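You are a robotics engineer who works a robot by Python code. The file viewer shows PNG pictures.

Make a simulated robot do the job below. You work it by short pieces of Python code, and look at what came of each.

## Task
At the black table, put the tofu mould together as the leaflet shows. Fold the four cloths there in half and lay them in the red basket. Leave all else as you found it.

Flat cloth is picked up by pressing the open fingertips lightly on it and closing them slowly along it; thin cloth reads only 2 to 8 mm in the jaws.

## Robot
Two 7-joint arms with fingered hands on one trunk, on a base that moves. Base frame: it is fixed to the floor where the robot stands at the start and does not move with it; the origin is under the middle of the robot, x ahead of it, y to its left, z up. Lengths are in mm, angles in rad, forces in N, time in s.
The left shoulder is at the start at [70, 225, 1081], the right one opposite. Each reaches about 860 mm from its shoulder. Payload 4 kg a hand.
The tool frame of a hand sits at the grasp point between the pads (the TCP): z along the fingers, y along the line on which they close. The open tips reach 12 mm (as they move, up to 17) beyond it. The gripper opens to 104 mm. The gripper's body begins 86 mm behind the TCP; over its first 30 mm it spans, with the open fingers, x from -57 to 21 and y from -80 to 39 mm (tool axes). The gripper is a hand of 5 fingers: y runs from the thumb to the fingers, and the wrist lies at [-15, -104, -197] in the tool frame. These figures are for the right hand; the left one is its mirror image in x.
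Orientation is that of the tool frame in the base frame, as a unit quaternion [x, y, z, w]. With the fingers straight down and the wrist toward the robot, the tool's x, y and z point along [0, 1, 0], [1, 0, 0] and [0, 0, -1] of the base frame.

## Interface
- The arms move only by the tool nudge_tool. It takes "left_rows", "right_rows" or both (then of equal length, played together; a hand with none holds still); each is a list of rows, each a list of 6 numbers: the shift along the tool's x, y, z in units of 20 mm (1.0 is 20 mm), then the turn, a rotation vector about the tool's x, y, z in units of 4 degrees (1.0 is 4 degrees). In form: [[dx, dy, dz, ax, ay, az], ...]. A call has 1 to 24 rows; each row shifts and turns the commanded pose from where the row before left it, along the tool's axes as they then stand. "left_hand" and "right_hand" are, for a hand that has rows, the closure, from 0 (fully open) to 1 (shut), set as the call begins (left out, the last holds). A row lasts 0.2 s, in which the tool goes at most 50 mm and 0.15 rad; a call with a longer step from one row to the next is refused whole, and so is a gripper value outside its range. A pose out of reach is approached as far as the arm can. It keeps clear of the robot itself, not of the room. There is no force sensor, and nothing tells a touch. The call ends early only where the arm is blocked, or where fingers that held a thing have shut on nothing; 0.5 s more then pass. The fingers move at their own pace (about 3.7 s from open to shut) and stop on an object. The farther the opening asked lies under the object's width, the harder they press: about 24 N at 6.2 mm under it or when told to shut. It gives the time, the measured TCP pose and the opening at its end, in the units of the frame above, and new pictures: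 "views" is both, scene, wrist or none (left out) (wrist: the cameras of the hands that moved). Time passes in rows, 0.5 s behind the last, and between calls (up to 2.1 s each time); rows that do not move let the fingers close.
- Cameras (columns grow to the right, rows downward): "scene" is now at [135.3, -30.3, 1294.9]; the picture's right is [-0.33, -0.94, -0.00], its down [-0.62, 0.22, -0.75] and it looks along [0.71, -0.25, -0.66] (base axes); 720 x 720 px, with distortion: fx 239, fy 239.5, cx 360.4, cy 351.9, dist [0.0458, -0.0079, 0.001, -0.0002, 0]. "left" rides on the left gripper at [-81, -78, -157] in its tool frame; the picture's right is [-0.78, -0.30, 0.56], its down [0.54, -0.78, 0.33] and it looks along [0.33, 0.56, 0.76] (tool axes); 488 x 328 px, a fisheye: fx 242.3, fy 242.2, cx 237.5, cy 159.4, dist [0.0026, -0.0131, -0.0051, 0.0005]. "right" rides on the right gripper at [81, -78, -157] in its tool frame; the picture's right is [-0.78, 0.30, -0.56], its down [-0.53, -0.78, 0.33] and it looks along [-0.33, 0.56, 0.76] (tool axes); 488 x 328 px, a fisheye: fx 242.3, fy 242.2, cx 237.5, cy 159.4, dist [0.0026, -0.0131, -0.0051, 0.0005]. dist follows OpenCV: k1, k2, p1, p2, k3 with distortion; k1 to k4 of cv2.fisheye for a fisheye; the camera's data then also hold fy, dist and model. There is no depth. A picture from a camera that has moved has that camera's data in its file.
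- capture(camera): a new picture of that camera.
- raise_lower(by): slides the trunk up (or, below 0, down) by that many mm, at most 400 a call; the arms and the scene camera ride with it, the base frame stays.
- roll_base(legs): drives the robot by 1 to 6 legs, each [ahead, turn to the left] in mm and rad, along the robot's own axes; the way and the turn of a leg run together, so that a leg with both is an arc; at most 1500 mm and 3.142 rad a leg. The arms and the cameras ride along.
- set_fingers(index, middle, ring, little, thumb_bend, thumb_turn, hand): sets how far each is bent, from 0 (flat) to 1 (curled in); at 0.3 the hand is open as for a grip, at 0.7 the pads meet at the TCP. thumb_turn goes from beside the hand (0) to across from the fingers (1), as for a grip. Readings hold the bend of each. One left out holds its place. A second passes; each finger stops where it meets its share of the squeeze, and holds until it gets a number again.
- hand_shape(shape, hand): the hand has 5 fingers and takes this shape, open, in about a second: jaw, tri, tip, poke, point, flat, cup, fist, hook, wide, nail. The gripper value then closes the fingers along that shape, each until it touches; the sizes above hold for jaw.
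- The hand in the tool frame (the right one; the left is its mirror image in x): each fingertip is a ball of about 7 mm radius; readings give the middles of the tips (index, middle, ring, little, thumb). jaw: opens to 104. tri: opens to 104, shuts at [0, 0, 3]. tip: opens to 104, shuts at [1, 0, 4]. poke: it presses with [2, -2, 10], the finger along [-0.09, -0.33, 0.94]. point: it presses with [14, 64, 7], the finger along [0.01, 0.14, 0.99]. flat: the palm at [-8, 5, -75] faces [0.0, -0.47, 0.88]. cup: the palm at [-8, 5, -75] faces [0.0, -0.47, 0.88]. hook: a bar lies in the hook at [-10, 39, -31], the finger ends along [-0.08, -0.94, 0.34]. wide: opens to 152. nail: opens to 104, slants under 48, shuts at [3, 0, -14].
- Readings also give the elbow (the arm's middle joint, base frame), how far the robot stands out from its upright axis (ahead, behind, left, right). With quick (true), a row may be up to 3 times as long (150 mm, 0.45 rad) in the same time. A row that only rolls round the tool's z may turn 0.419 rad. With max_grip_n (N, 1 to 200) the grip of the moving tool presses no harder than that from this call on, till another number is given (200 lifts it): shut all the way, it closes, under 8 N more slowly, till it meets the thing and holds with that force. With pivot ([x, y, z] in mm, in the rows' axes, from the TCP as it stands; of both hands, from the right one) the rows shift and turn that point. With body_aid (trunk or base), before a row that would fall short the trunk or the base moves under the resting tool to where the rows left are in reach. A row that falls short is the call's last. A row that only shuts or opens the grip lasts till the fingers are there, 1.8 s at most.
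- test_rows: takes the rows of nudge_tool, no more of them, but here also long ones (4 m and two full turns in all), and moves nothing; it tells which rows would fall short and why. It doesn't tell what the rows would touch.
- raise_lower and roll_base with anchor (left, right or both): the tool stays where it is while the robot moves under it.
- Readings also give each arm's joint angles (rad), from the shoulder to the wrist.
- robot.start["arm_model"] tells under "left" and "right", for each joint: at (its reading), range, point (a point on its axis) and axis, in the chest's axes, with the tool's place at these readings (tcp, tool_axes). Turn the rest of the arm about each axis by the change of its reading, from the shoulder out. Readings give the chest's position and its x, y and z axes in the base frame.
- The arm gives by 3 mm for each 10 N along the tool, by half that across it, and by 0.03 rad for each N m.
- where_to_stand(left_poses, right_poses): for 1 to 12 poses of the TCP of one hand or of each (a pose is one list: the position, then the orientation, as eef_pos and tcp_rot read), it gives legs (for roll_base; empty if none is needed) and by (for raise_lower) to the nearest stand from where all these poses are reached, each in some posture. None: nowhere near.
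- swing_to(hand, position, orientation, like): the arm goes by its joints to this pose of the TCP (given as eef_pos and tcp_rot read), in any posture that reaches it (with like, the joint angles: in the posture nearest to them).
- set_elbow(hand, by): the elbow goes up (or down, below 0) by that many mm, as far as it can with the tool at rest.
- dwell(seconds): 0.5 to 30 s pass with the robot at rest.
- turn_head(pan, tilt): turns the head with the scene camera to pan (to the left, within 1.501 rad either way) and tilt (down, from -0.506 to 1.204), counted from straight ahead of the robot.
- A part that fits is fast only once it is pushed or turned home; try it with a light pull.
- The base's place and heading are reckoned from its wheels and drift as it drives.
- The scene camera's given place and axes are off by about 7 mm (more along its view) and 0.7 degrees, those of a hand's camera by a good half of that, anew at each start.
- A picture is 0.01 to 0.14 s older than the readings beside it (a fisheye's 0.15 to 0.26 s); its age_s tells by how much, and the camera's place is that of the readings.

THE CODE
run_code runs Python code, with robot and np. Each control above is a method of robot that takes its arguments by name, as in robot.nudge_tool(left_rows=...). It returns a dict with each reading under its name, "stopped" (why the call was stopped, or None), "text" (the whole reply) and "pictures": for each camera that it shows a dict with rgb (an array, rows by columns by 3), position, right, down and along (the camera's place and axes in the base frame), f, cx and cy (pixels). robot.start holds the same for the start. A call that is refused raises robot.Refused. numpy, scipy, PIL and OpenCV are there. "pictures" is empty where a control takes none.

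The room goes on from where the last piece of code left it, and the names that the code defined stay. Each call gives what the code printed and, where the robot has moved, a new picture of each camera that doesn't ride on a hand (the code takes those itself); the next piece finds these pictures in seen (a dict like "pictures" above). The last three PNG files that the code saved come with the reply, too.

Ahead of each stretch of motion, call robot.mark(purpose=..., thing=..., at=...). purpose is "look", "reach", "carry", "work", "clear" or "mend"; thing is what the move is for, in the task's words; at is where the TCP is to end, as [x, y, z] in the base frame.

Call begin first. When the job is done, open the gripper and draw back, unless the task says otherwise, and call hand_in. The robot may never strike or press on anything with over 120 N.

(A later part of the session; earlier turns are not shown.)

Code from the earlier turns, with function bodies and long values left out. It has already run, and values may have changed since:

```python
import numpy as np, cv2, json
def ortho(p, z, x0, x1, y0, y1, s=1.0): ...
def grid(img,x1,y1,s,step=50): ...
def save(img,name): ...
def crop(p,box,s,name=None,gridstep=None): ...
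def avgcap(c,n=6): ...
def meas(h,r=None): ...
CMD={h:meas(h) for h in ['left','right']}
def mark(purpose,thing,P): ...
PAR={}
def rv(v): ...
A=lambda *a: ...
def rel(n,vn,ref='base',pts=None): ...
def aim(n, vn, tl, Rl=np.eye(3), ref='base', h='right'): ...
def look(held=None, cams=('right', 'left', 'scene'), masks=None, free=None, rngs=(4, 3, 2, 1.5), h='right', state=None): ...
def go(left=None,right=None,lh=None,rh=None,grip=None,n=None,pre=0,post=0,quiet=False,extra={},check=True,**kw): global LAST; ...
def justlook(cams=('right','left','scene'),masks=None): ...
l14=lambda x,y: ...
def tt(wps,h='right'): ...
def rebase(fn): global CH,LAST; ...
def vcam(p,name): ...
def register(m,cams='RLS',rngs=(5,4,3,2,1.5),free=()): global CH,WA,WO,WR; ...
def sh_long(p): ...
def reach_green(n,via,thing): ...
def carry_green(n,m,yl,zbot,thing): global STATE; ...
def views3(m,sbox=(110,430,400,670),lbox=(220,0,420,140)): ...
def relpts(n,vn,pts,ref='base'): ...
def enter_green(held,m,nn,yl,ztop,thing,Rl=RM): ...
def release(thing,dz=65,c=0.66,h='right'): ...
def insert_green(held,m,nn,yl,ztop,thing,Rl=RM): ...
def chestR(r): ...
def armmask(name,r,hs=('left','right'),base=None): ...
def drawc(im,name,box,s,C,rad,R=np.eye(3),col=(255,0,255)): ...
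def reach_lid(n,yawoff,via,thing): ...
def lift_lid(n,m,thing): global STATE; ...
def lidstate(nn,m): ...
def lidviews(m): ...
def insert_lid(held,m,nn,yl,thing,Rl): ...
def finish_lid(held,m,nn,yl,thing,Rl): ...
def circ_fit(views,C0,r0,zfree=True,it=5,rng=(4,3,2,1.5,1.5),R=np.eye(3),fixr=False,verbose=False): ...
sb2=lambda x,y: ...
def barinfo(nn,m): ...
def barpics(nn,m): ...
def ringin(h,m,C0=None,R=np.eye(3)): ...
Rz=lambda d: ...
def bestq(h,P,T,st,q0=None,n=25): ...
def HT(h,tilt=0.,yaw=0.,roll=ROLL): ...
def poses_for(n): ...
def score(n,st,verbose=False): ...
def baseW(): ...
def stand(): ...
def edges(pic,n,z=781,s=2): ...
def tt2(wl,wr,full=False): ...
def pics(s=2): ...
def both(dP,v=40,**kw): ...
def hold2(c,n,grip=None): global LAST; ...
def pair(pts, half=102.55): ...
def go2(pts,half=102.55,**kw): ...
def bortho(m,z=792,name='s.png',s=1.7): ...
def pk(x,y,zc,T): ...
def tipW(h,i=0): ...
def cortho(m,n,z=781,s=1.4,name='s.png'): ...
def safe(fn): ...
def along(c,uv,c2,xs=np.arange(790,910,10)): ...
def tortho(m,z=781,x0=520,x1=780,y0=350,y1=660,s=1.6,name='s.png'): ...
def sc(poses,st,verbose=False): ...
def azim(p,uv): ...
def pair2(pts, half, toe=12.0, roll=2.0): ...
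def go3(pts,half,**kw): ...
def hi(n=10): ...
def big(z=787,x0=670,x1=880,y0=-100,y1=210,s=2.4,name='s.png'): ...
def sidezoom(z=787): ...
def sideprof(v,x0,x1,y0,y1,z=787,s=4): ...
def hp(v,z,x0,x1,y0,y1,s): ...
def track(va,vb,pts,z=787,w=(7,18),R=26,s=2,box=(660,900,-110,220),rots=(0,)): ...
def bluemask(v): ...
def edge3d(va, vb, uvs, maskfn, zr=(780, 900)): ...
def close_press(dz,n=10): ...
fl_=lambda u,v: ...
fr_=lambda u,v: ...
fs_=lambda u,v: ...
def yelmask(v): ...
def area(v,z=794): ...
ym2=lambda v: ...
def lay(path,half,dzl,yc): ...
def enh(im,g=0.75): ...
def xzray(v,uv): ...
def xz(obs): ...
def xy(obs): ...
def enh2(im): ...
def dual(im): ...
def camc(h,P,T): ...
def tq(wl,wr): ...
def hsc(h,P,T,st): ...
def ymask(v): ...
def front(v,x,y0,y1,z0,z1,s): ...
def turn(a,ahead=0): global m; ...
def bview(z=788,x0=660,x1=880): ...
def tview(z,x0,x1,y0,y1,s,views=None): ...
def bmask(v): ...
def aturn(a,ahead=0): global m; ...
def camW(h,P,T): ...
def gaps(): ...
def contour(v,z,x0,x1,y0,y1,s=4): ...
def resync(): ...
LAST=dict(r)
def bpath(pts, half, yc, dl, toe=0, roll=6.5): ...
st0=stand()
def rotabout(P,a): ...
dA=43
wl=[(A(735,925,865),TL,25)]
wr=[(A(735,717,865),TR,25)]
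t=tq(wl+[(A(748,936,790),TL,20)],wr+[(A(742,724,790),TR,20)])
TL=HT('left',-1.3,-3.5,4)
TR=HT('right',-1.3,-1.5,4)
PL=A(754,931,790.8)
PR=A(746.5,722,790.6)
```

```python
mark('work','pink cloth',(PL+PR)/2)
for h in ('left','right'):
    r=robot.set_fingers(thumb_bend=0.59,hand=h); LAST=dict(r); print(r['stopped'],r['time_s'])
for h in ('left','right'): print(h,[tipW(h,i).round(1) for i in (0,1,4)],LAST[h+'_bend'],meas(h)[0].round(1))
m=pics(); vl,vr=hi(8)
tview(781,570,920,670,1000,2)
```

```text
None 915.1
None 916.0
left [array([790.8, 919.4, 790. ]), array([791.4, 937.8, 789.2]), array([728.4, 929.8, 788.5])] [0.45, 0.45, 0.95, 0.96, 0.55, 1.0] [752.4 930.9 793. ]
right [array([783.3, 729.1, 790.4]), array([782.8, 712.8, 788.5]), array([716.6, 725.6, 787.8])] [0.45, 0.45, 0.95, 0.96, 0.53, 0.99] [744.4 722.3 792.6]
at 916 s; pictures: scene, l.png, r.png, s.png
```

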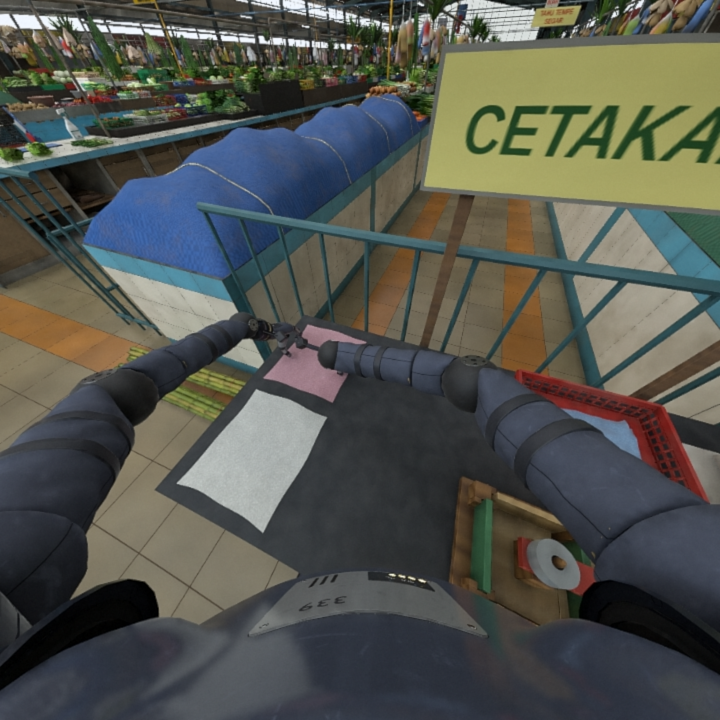

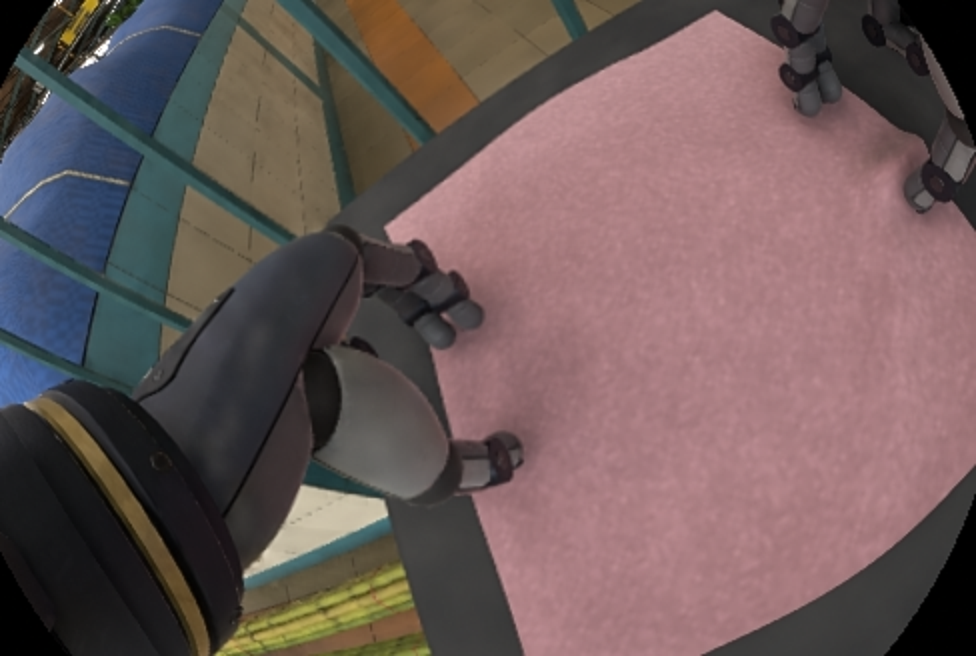

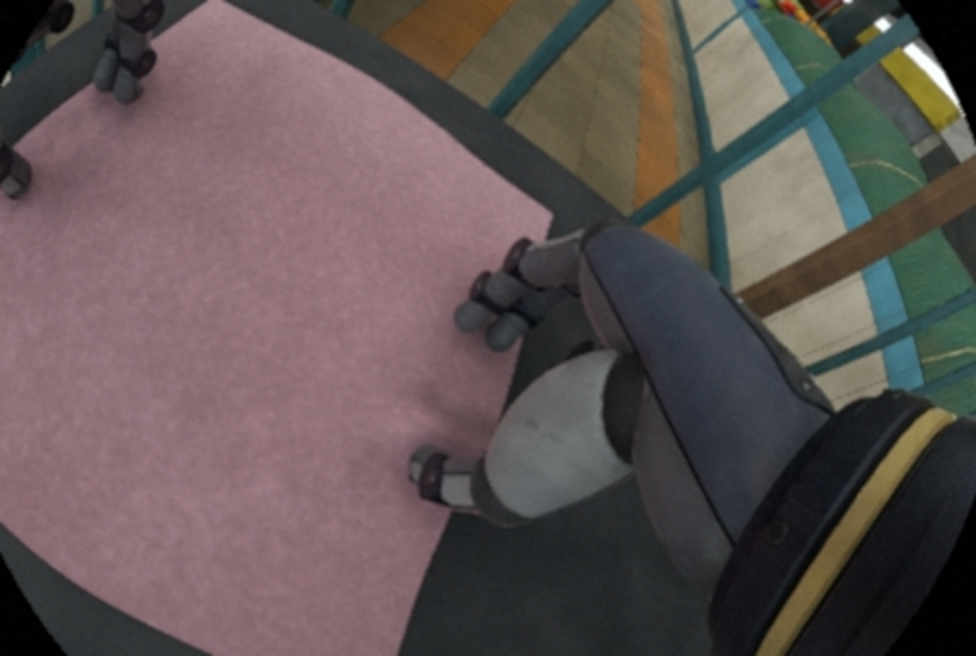

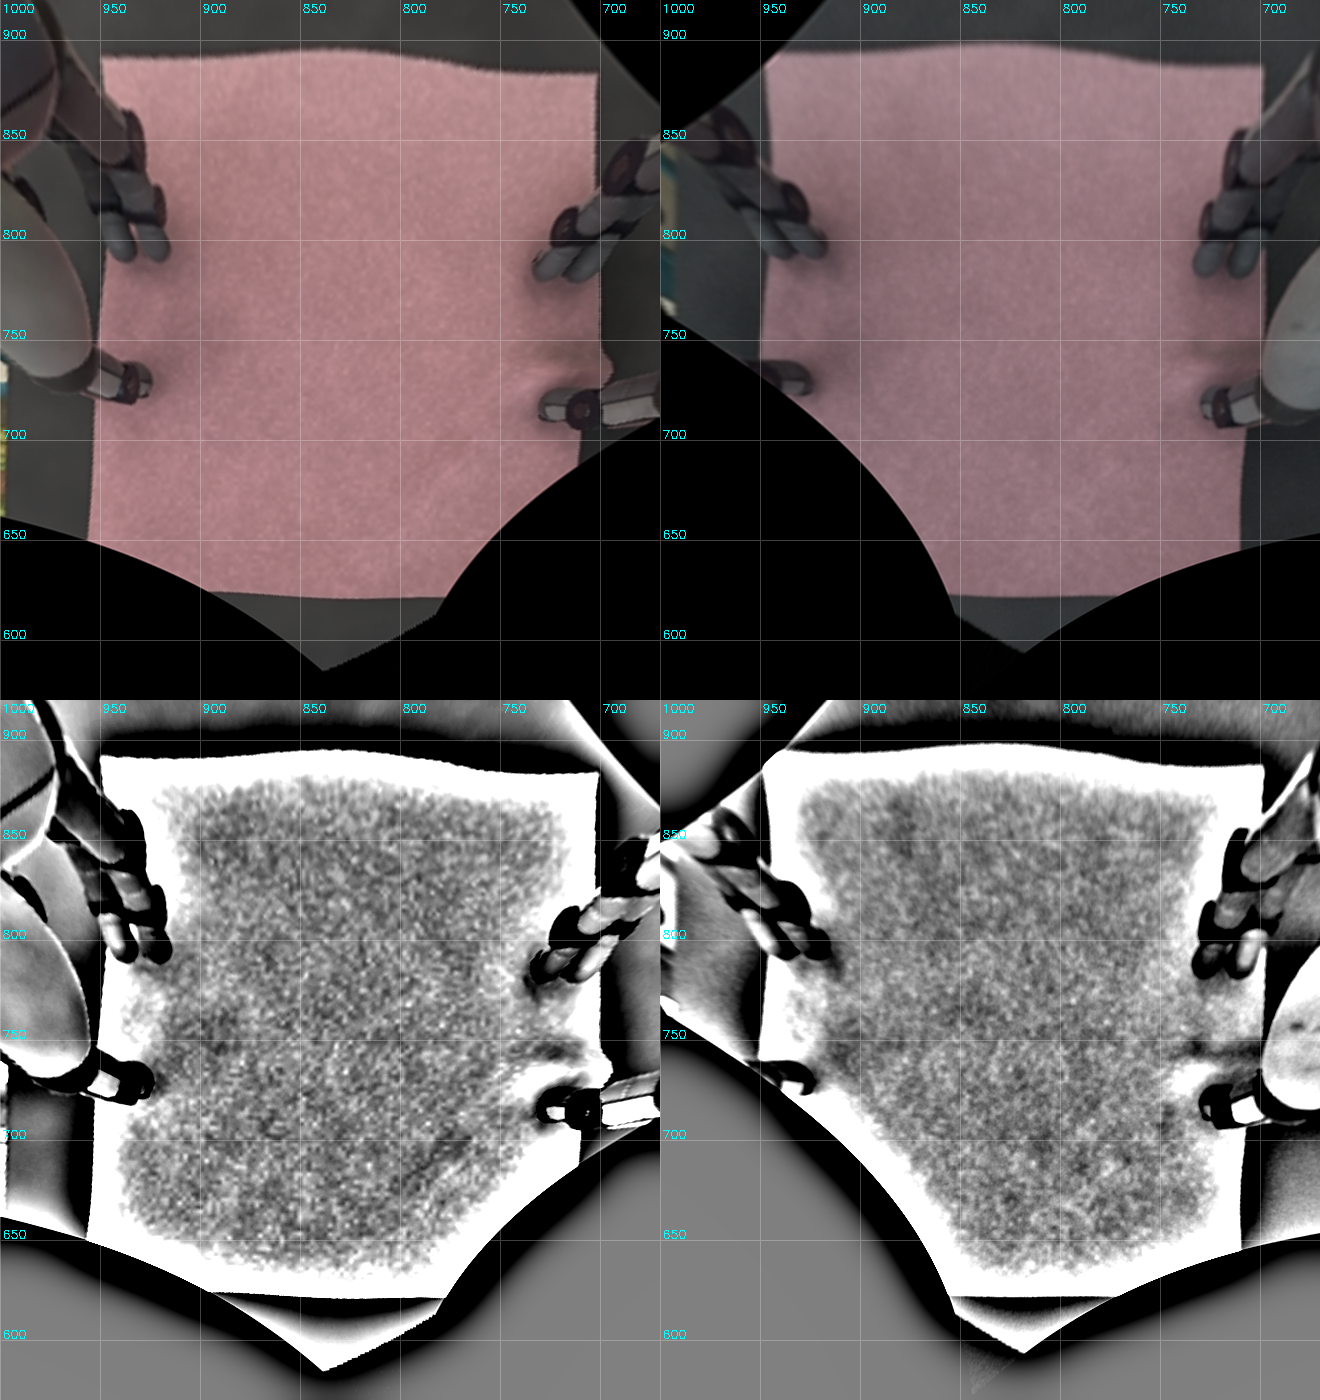

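```python
def sview(z,x0,x1,y0,y1,s,n=12):
    p,_=avgcap('scene',n); v=dict(vcam(PAR,'S'+m)); v['rgb']=p['rgb']
    return v,grid(ortho(v,z,x0,x1,y0,y1,s),x1,y1,s)
vs,img=sview(781,540,920,660,1010,2.6); save(img,'l.png')
r=robot.dwell(seconds=0.5) if False else None
vl,vr=hi(16)
save(np.hstack([enh(np.array(crop(vl,(190,130,330,290),5)),1.0),enh(np.array(crop(vr,(0,10,140,170),5)),1.0)]),'s.png')
```

```text
at 916 s; pictures: l.png, s.png
```

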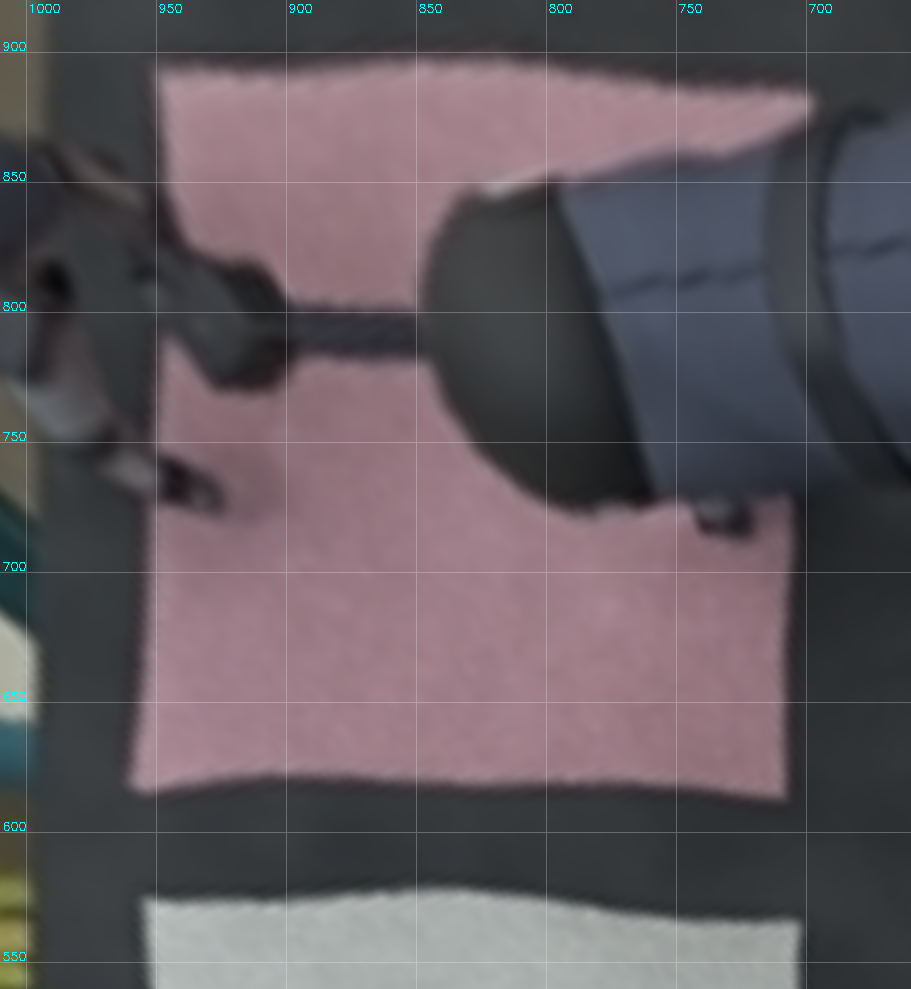

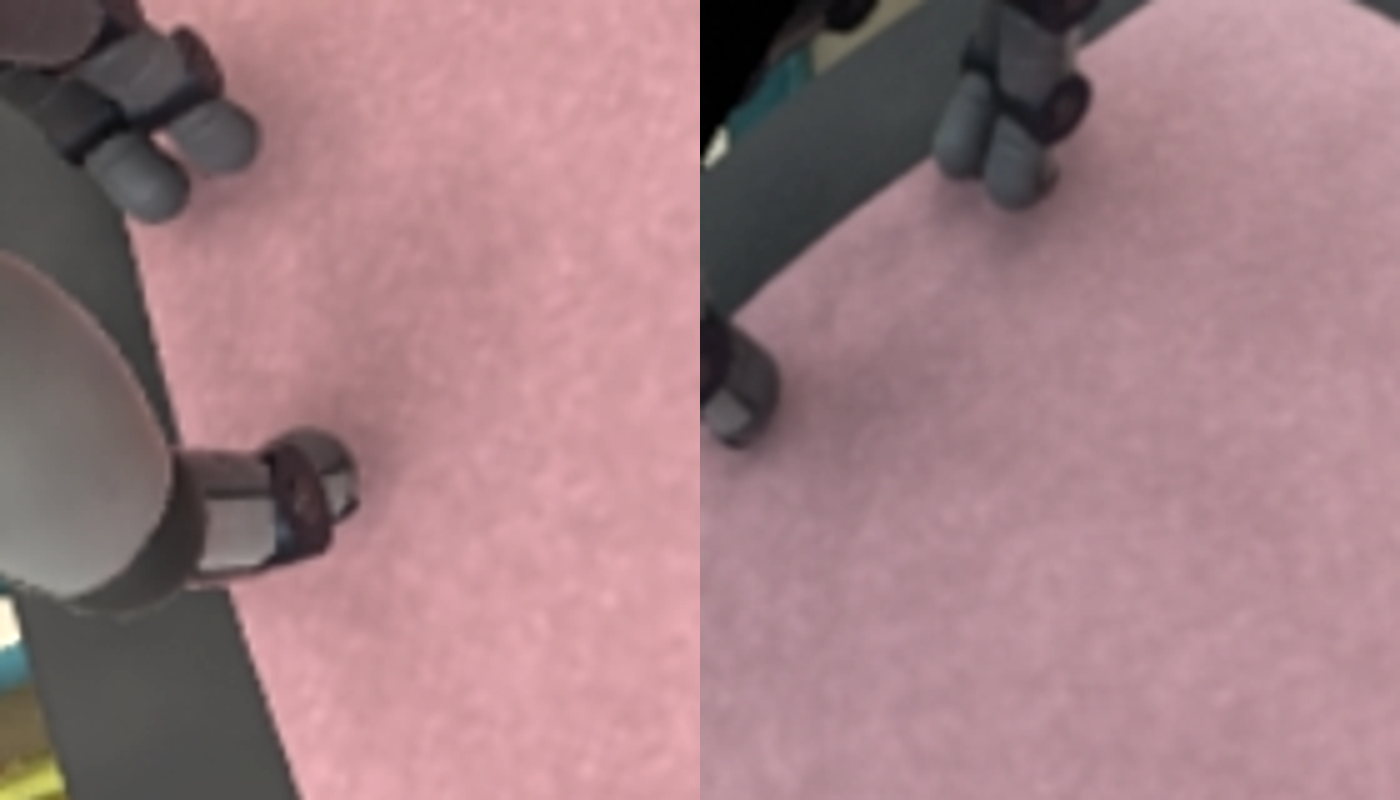

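```python
safe(lambda: go(right=[(A(775,721.3,790.8),TR,2.6)],rh=1.0,post=3,check=False,ease=False))
for h in ('left','right'): print(h,[tipW(h,i).round(1) for i in (0,1,4)],LAST[h+'_bend'],meas(h)[0].round(1))
gaps(); m=pics(); vl,vr=hi(8)
tview(781,570,920,670,1000,2)
```

```text
t 919.3 stopped None
right P [774.8 720.8 791.7] err [-0.2 -0.5  0.9] rot err(deg,W) [-0.26, -0.02, 0.06] open 0.0 q [1.12, -0.09, -1.64, 0.84, 0.52, -1.17, 1.67] elbow [ 587.  412. 1086.]
left [array([791.2, 919.6, 790. ]), array([791.8, 938. , 789.2]), array([728.8, 930. , 788.5])] [0.45, 0.45, 0.95, 0.96, 0.55, 1.0] [752.8 931.1 793. ]
right [array([770.2, 728.2, 790.7]), array([766.6, 711.7, 791.3]), array([764.3, 722.1, 791.3])] [0.72, 0.75, 0.98, 0.99, 0.63, 1.0] [774.8 720.8 791.7]
left gap idx 62.9 mid 62.4 open 49.0 [[-8.9, 38.9, 4.5], [9.5, 38.4, 3.9], [-2.2, -24.0, 4.2]]
right gap idx 5.7 mid 2.5 open 0.0 [[7.2, -4.8, 1.4], [-9.3, -8.0, -0.4], [1.1, -10.5, 0.2]]
at 919 s; pictures: scene, l.png, r.png, s.png
```

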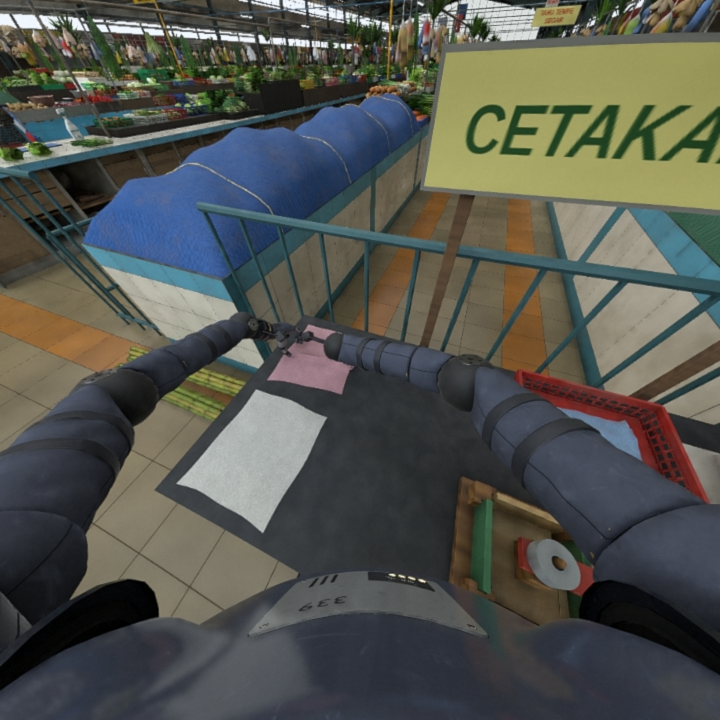

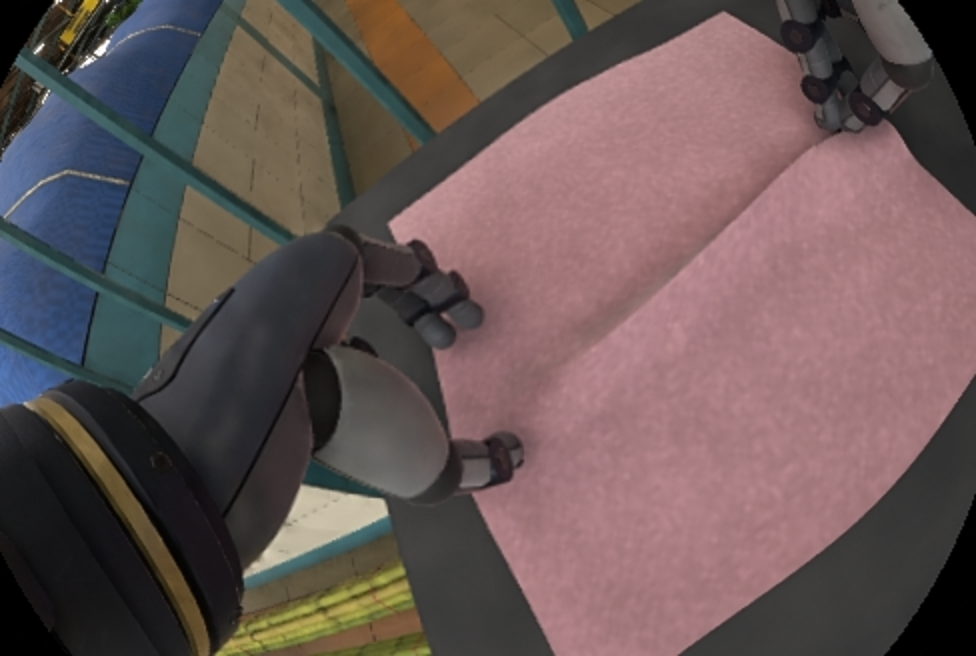

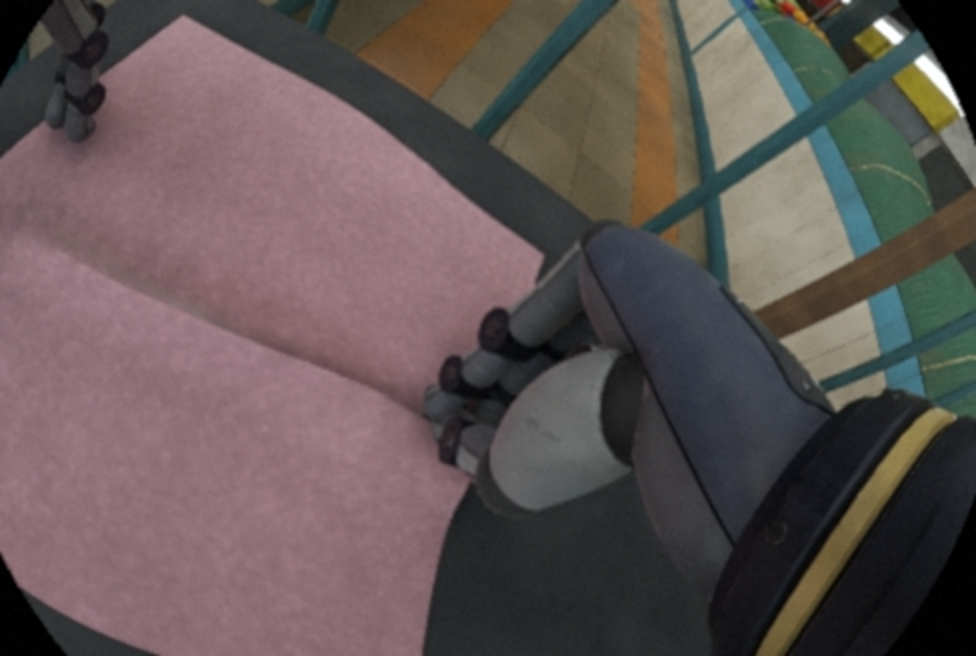

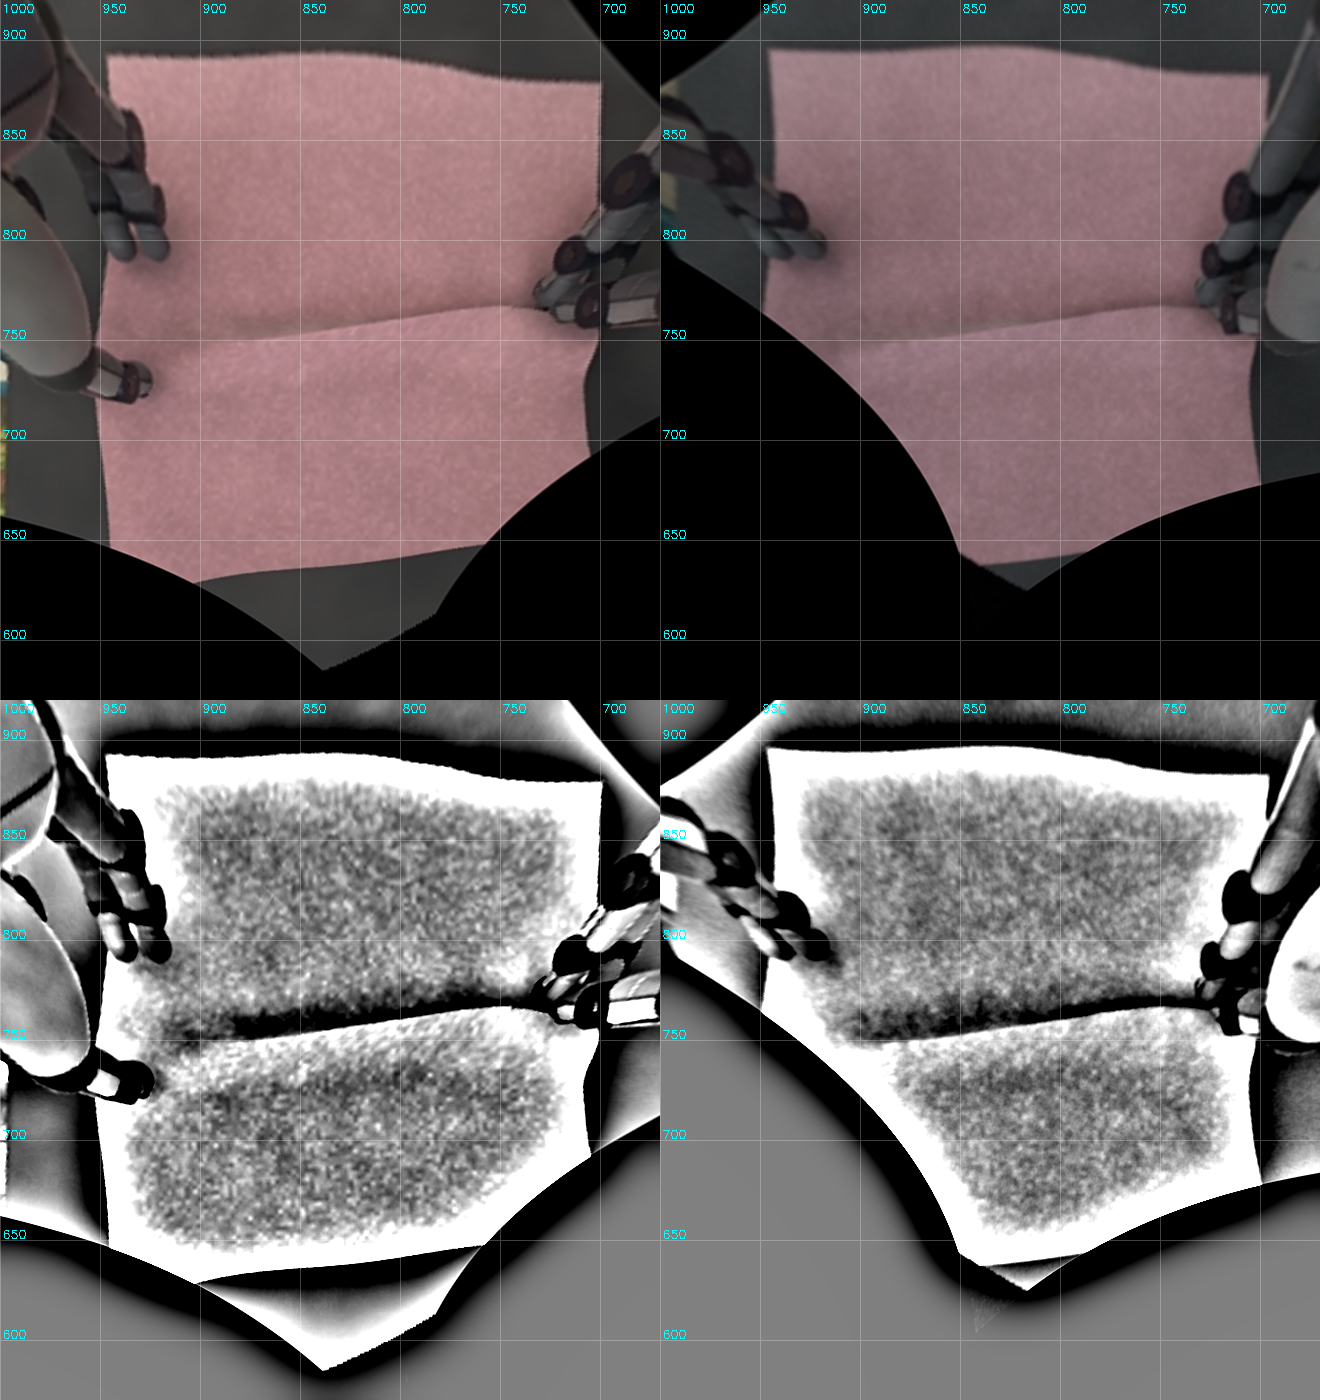

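```python
import inspect
print(CMD)
print(gaps())
```

```text
{'left': (array([754. , 931. , 790.8]), array([[ 0.1,  1. ,  0. ],
       [ 1. , -0.1, -0.1],
       [-0.1,  0. , -1. ]])), 'right': (array([775. , 721.3, 790.8]), array([[ 0. ,  1. ,  0. ],
       [ 1. , -0. ,  0.1],
       [ 0.1,  0. , -1. ]]))}
left gap idx 62.9 mid 62.4 open 49.0 [[-8.9, 38.9, 4.5], [9.5, 38.4, 3.9], [-2.2, -24.0, 4.2]]
right gap idx 5.7 mid 2.5 open 0.0 [[7.2, -4.8, 1.4], [-9.3, -8.0, -0.4], [1.1, -10.5, 0.2]]
None
at 919 s; pictures: none, as the robot has not moved
```

```python
m=pics(); vl,vr=hi(10)
tview(783,600,920,670,1000,2)
```

```text
at 919 s; pictures: l.png, r.png, s.png
```

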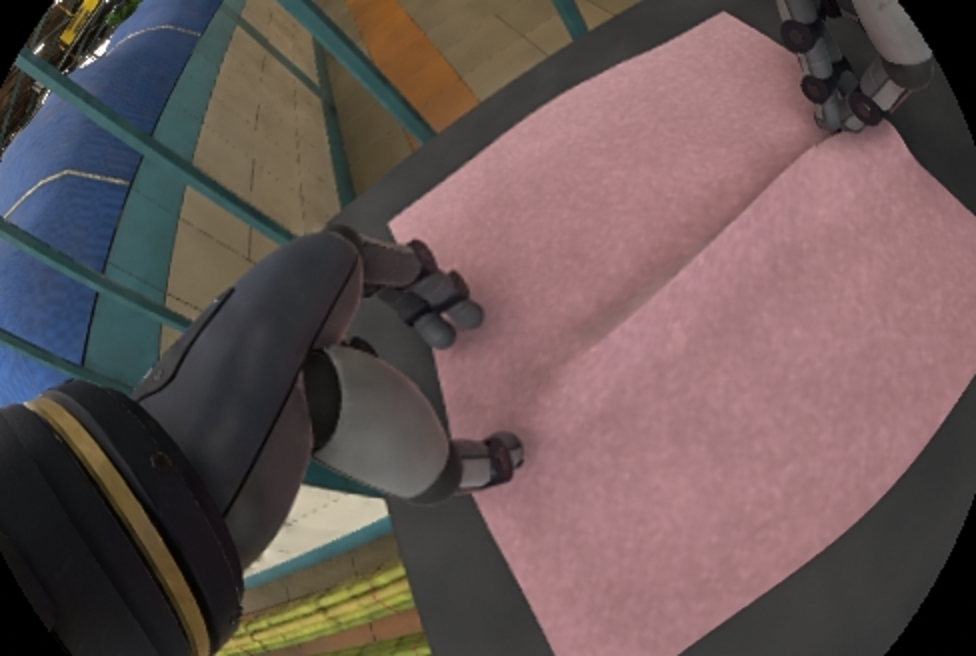

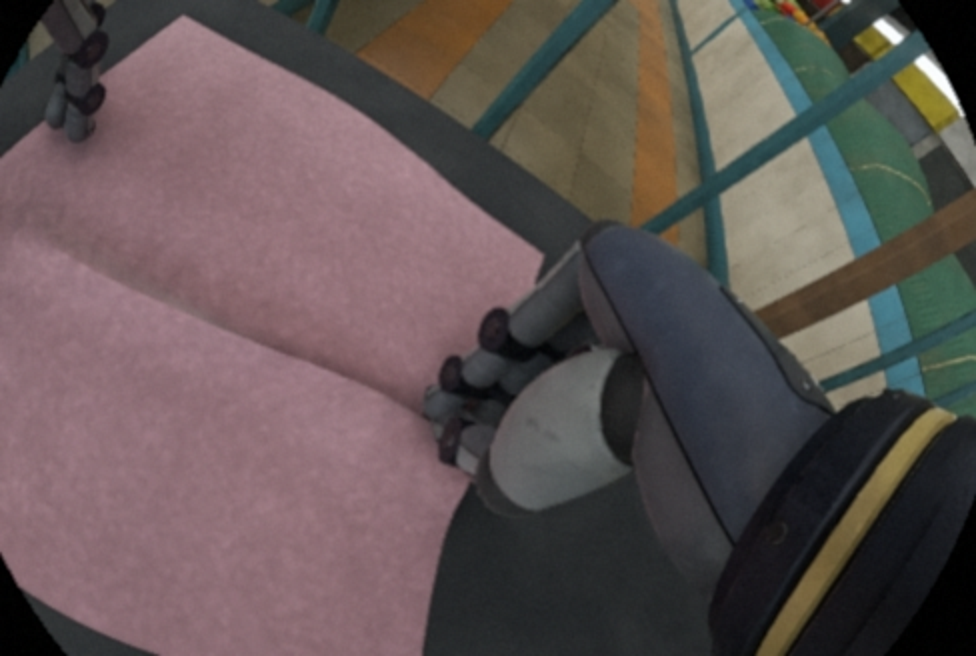

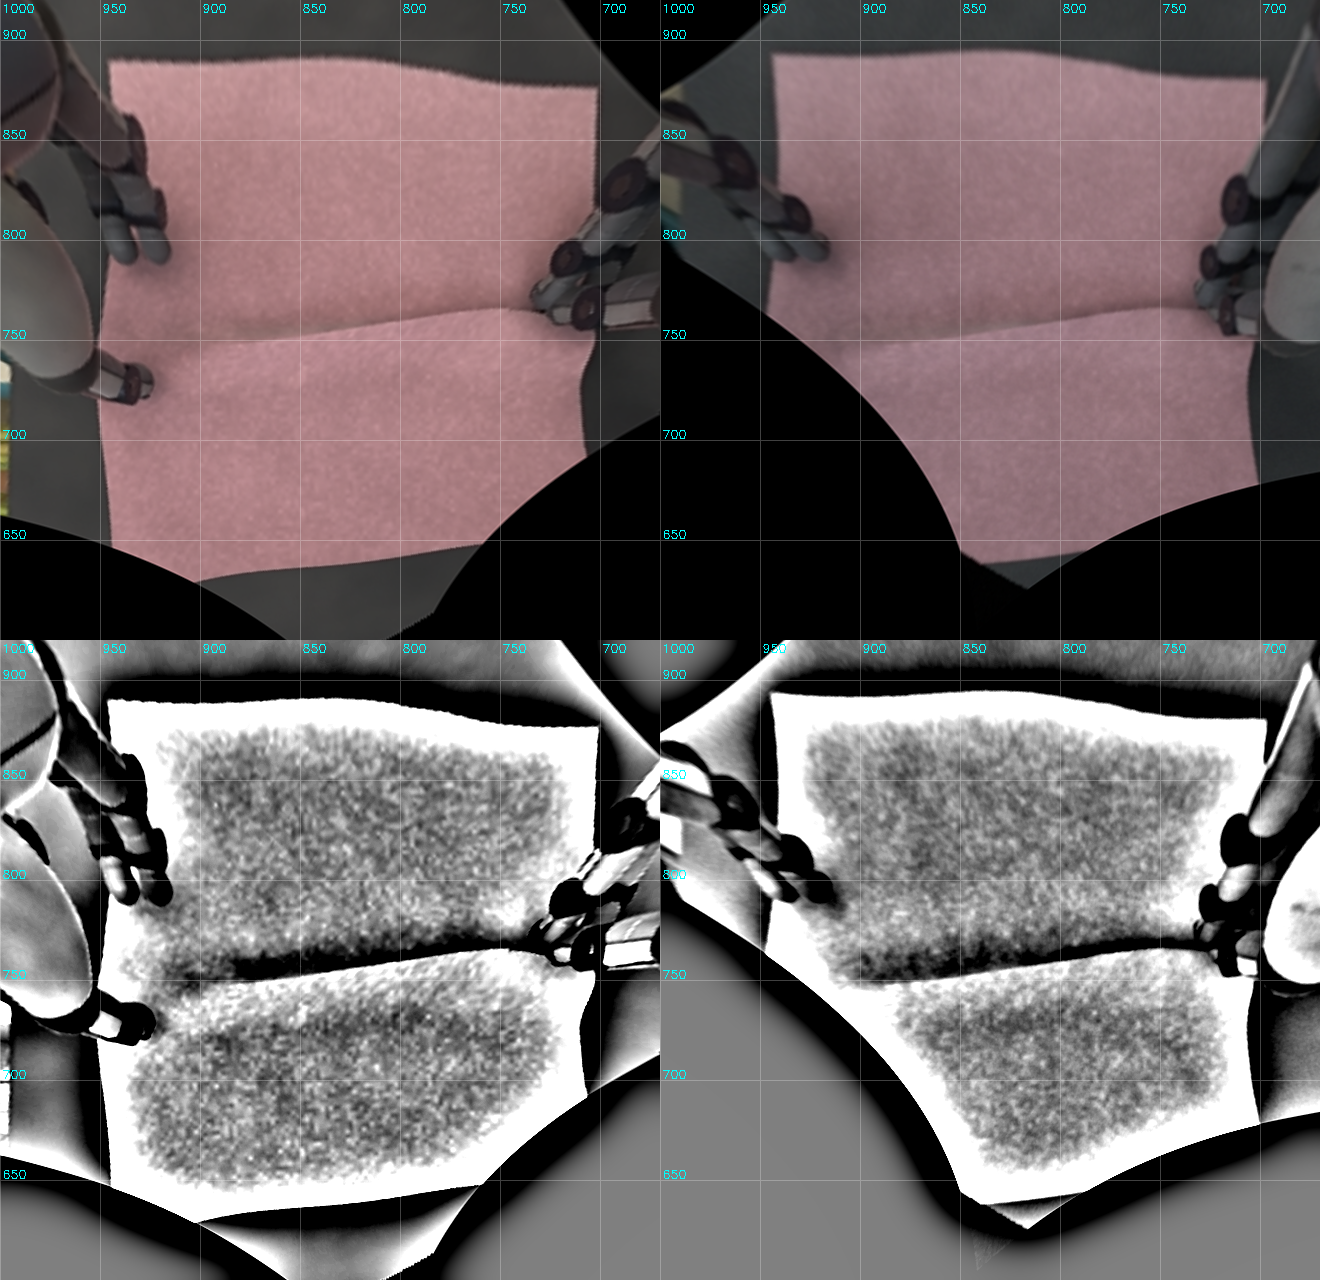

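```python
P=CMD['right'][0]+A(-6,0,18)
mark('work','pink cloth',P)
go(right=[(P,CMD['right'][1],5)],post=1)
gaps()
m=pics(); vl,vr=hi(8)
save(np.hstack([np.asarray(crop(vl,(330,0,488,130),5))]),'s.png')
```

```text
t 921.0 stopped None
right P [769.  721.2 810. ] err [ 0.  -0.1  1.2] rot err(deg,W) [-0.19, -0.12, 0.06] open 3.8 q [1.14, -0.07, -1.62, 0.93, 0.53, -1.23, 1.68] elbow [ 595.  406. 1092.]
left gap idx 64.4 mid 63.9 open 49.3 [[-8.9, 38.9, 4.5], [9.5, 38.4, 3.9], [-2.2, -25.5, 4.4]]
right gap idx 18.4 mid 16.7 open 3.8 [[8.8, 4.5, 4.6], [-9.9, 2.8, 2.6], [-1.4, -13.9, 2.1]]
at 921 s; pictures: scene, l.png, r.png, s.png
```

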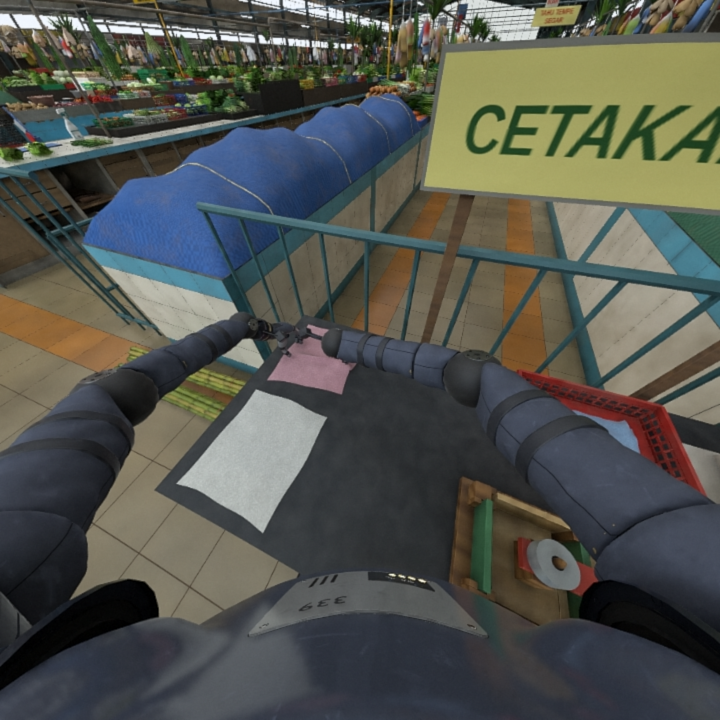

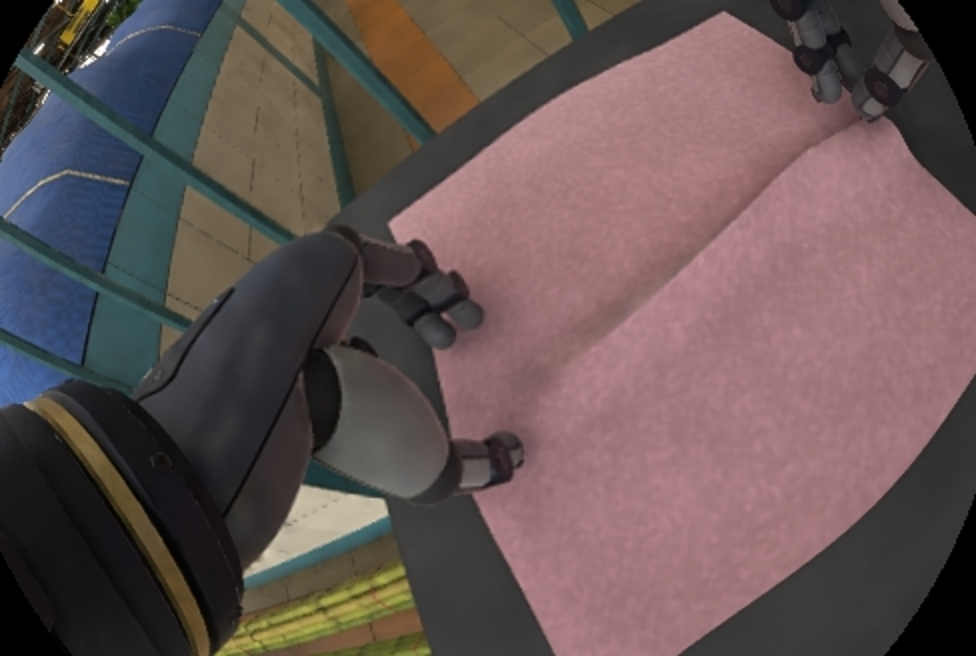

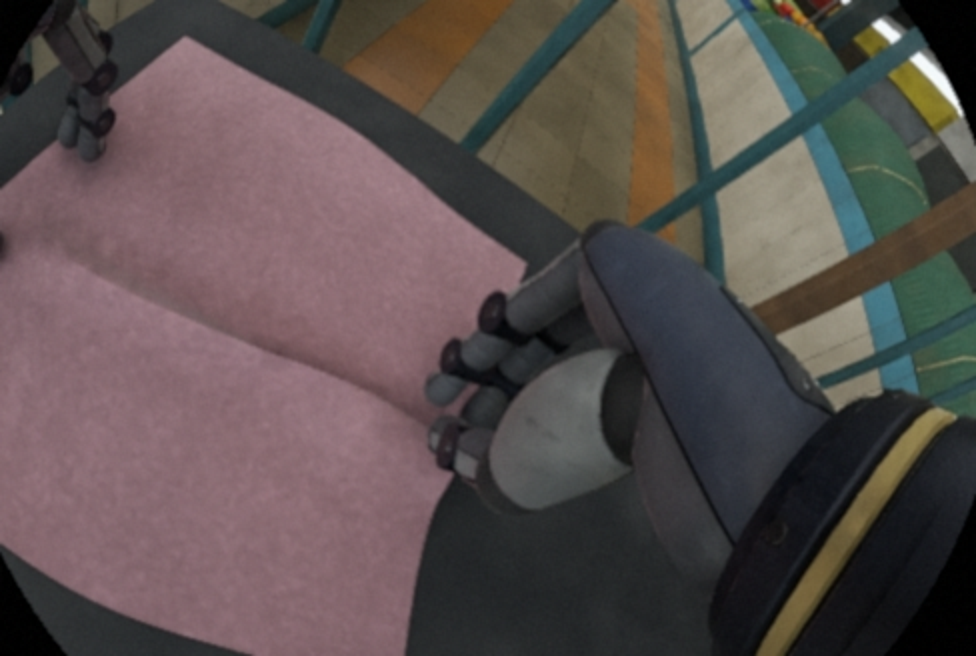

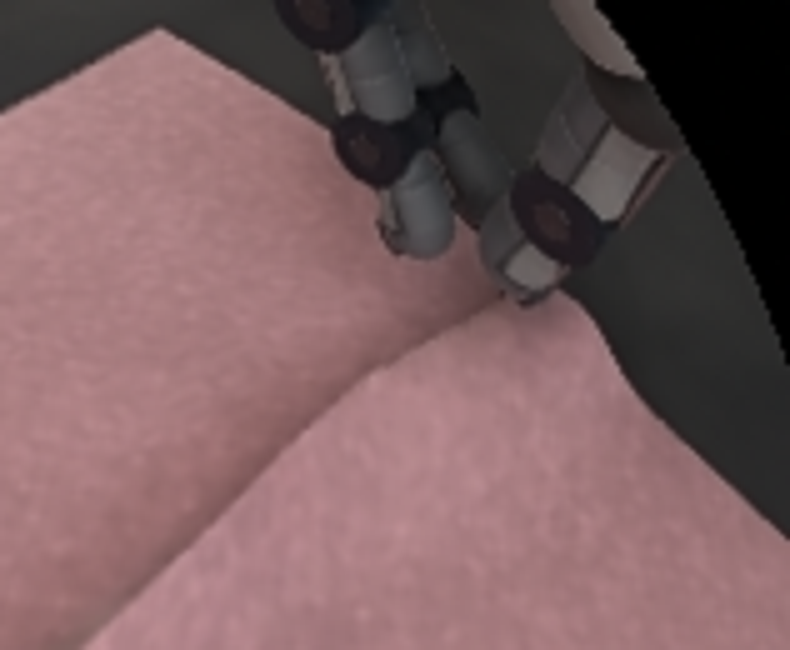

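```python
P=CMD['left'][0]+Rz(-3.5)@A(15,0,0)
mark('reach','pink cloth',P)
go(left=[(P,CMD['left'][1],4)],right=[(CMD['right'][0],CMD['right'][1],4)],lh=0.78,rh=0.5,n=5,post=1)
gaps()
m=pics(); vl,vr=hi(8)
tview(783,600,920,670,1000,2)
```

```text
t 922.7 stopped None
left P [767.9 930.1 792.5] err [-1.1  0.   1.7] rot err(deg,W) [-0.23, 0.03, 0.19] open 20.9 q [1.1, 0.48, -1.38, 0.69, 1.66, -0.6, -0.4] elbow [ 376.  903. 1095.]
right P [769.3 721.3 809.6] err [ 0.3 -0.   0.8] rot err(deg,W) [-0.16, 0.04, 0.07] open 51.3 q [1.14, -0.07, -1.62, 0.93, 0.53, -1.23, 1.68] elbow [ 595.  406. 1092.]
left gap idx 36.4 mid 37.7 open 20.9 [[-9.5, 17.3, 3.7], [9.3, 18.6, 4.5], [-0.3, -19.1, 2.6]]
right gap idx 67.0 mid 68.0 open 51.3 [[8.6, 32.9, 3.9], [-9.0, 33.9, 5.2], [0.1, -34.1, 3.0]]
at 923 s; pictures: scene, l.png, r.png, s.png
```

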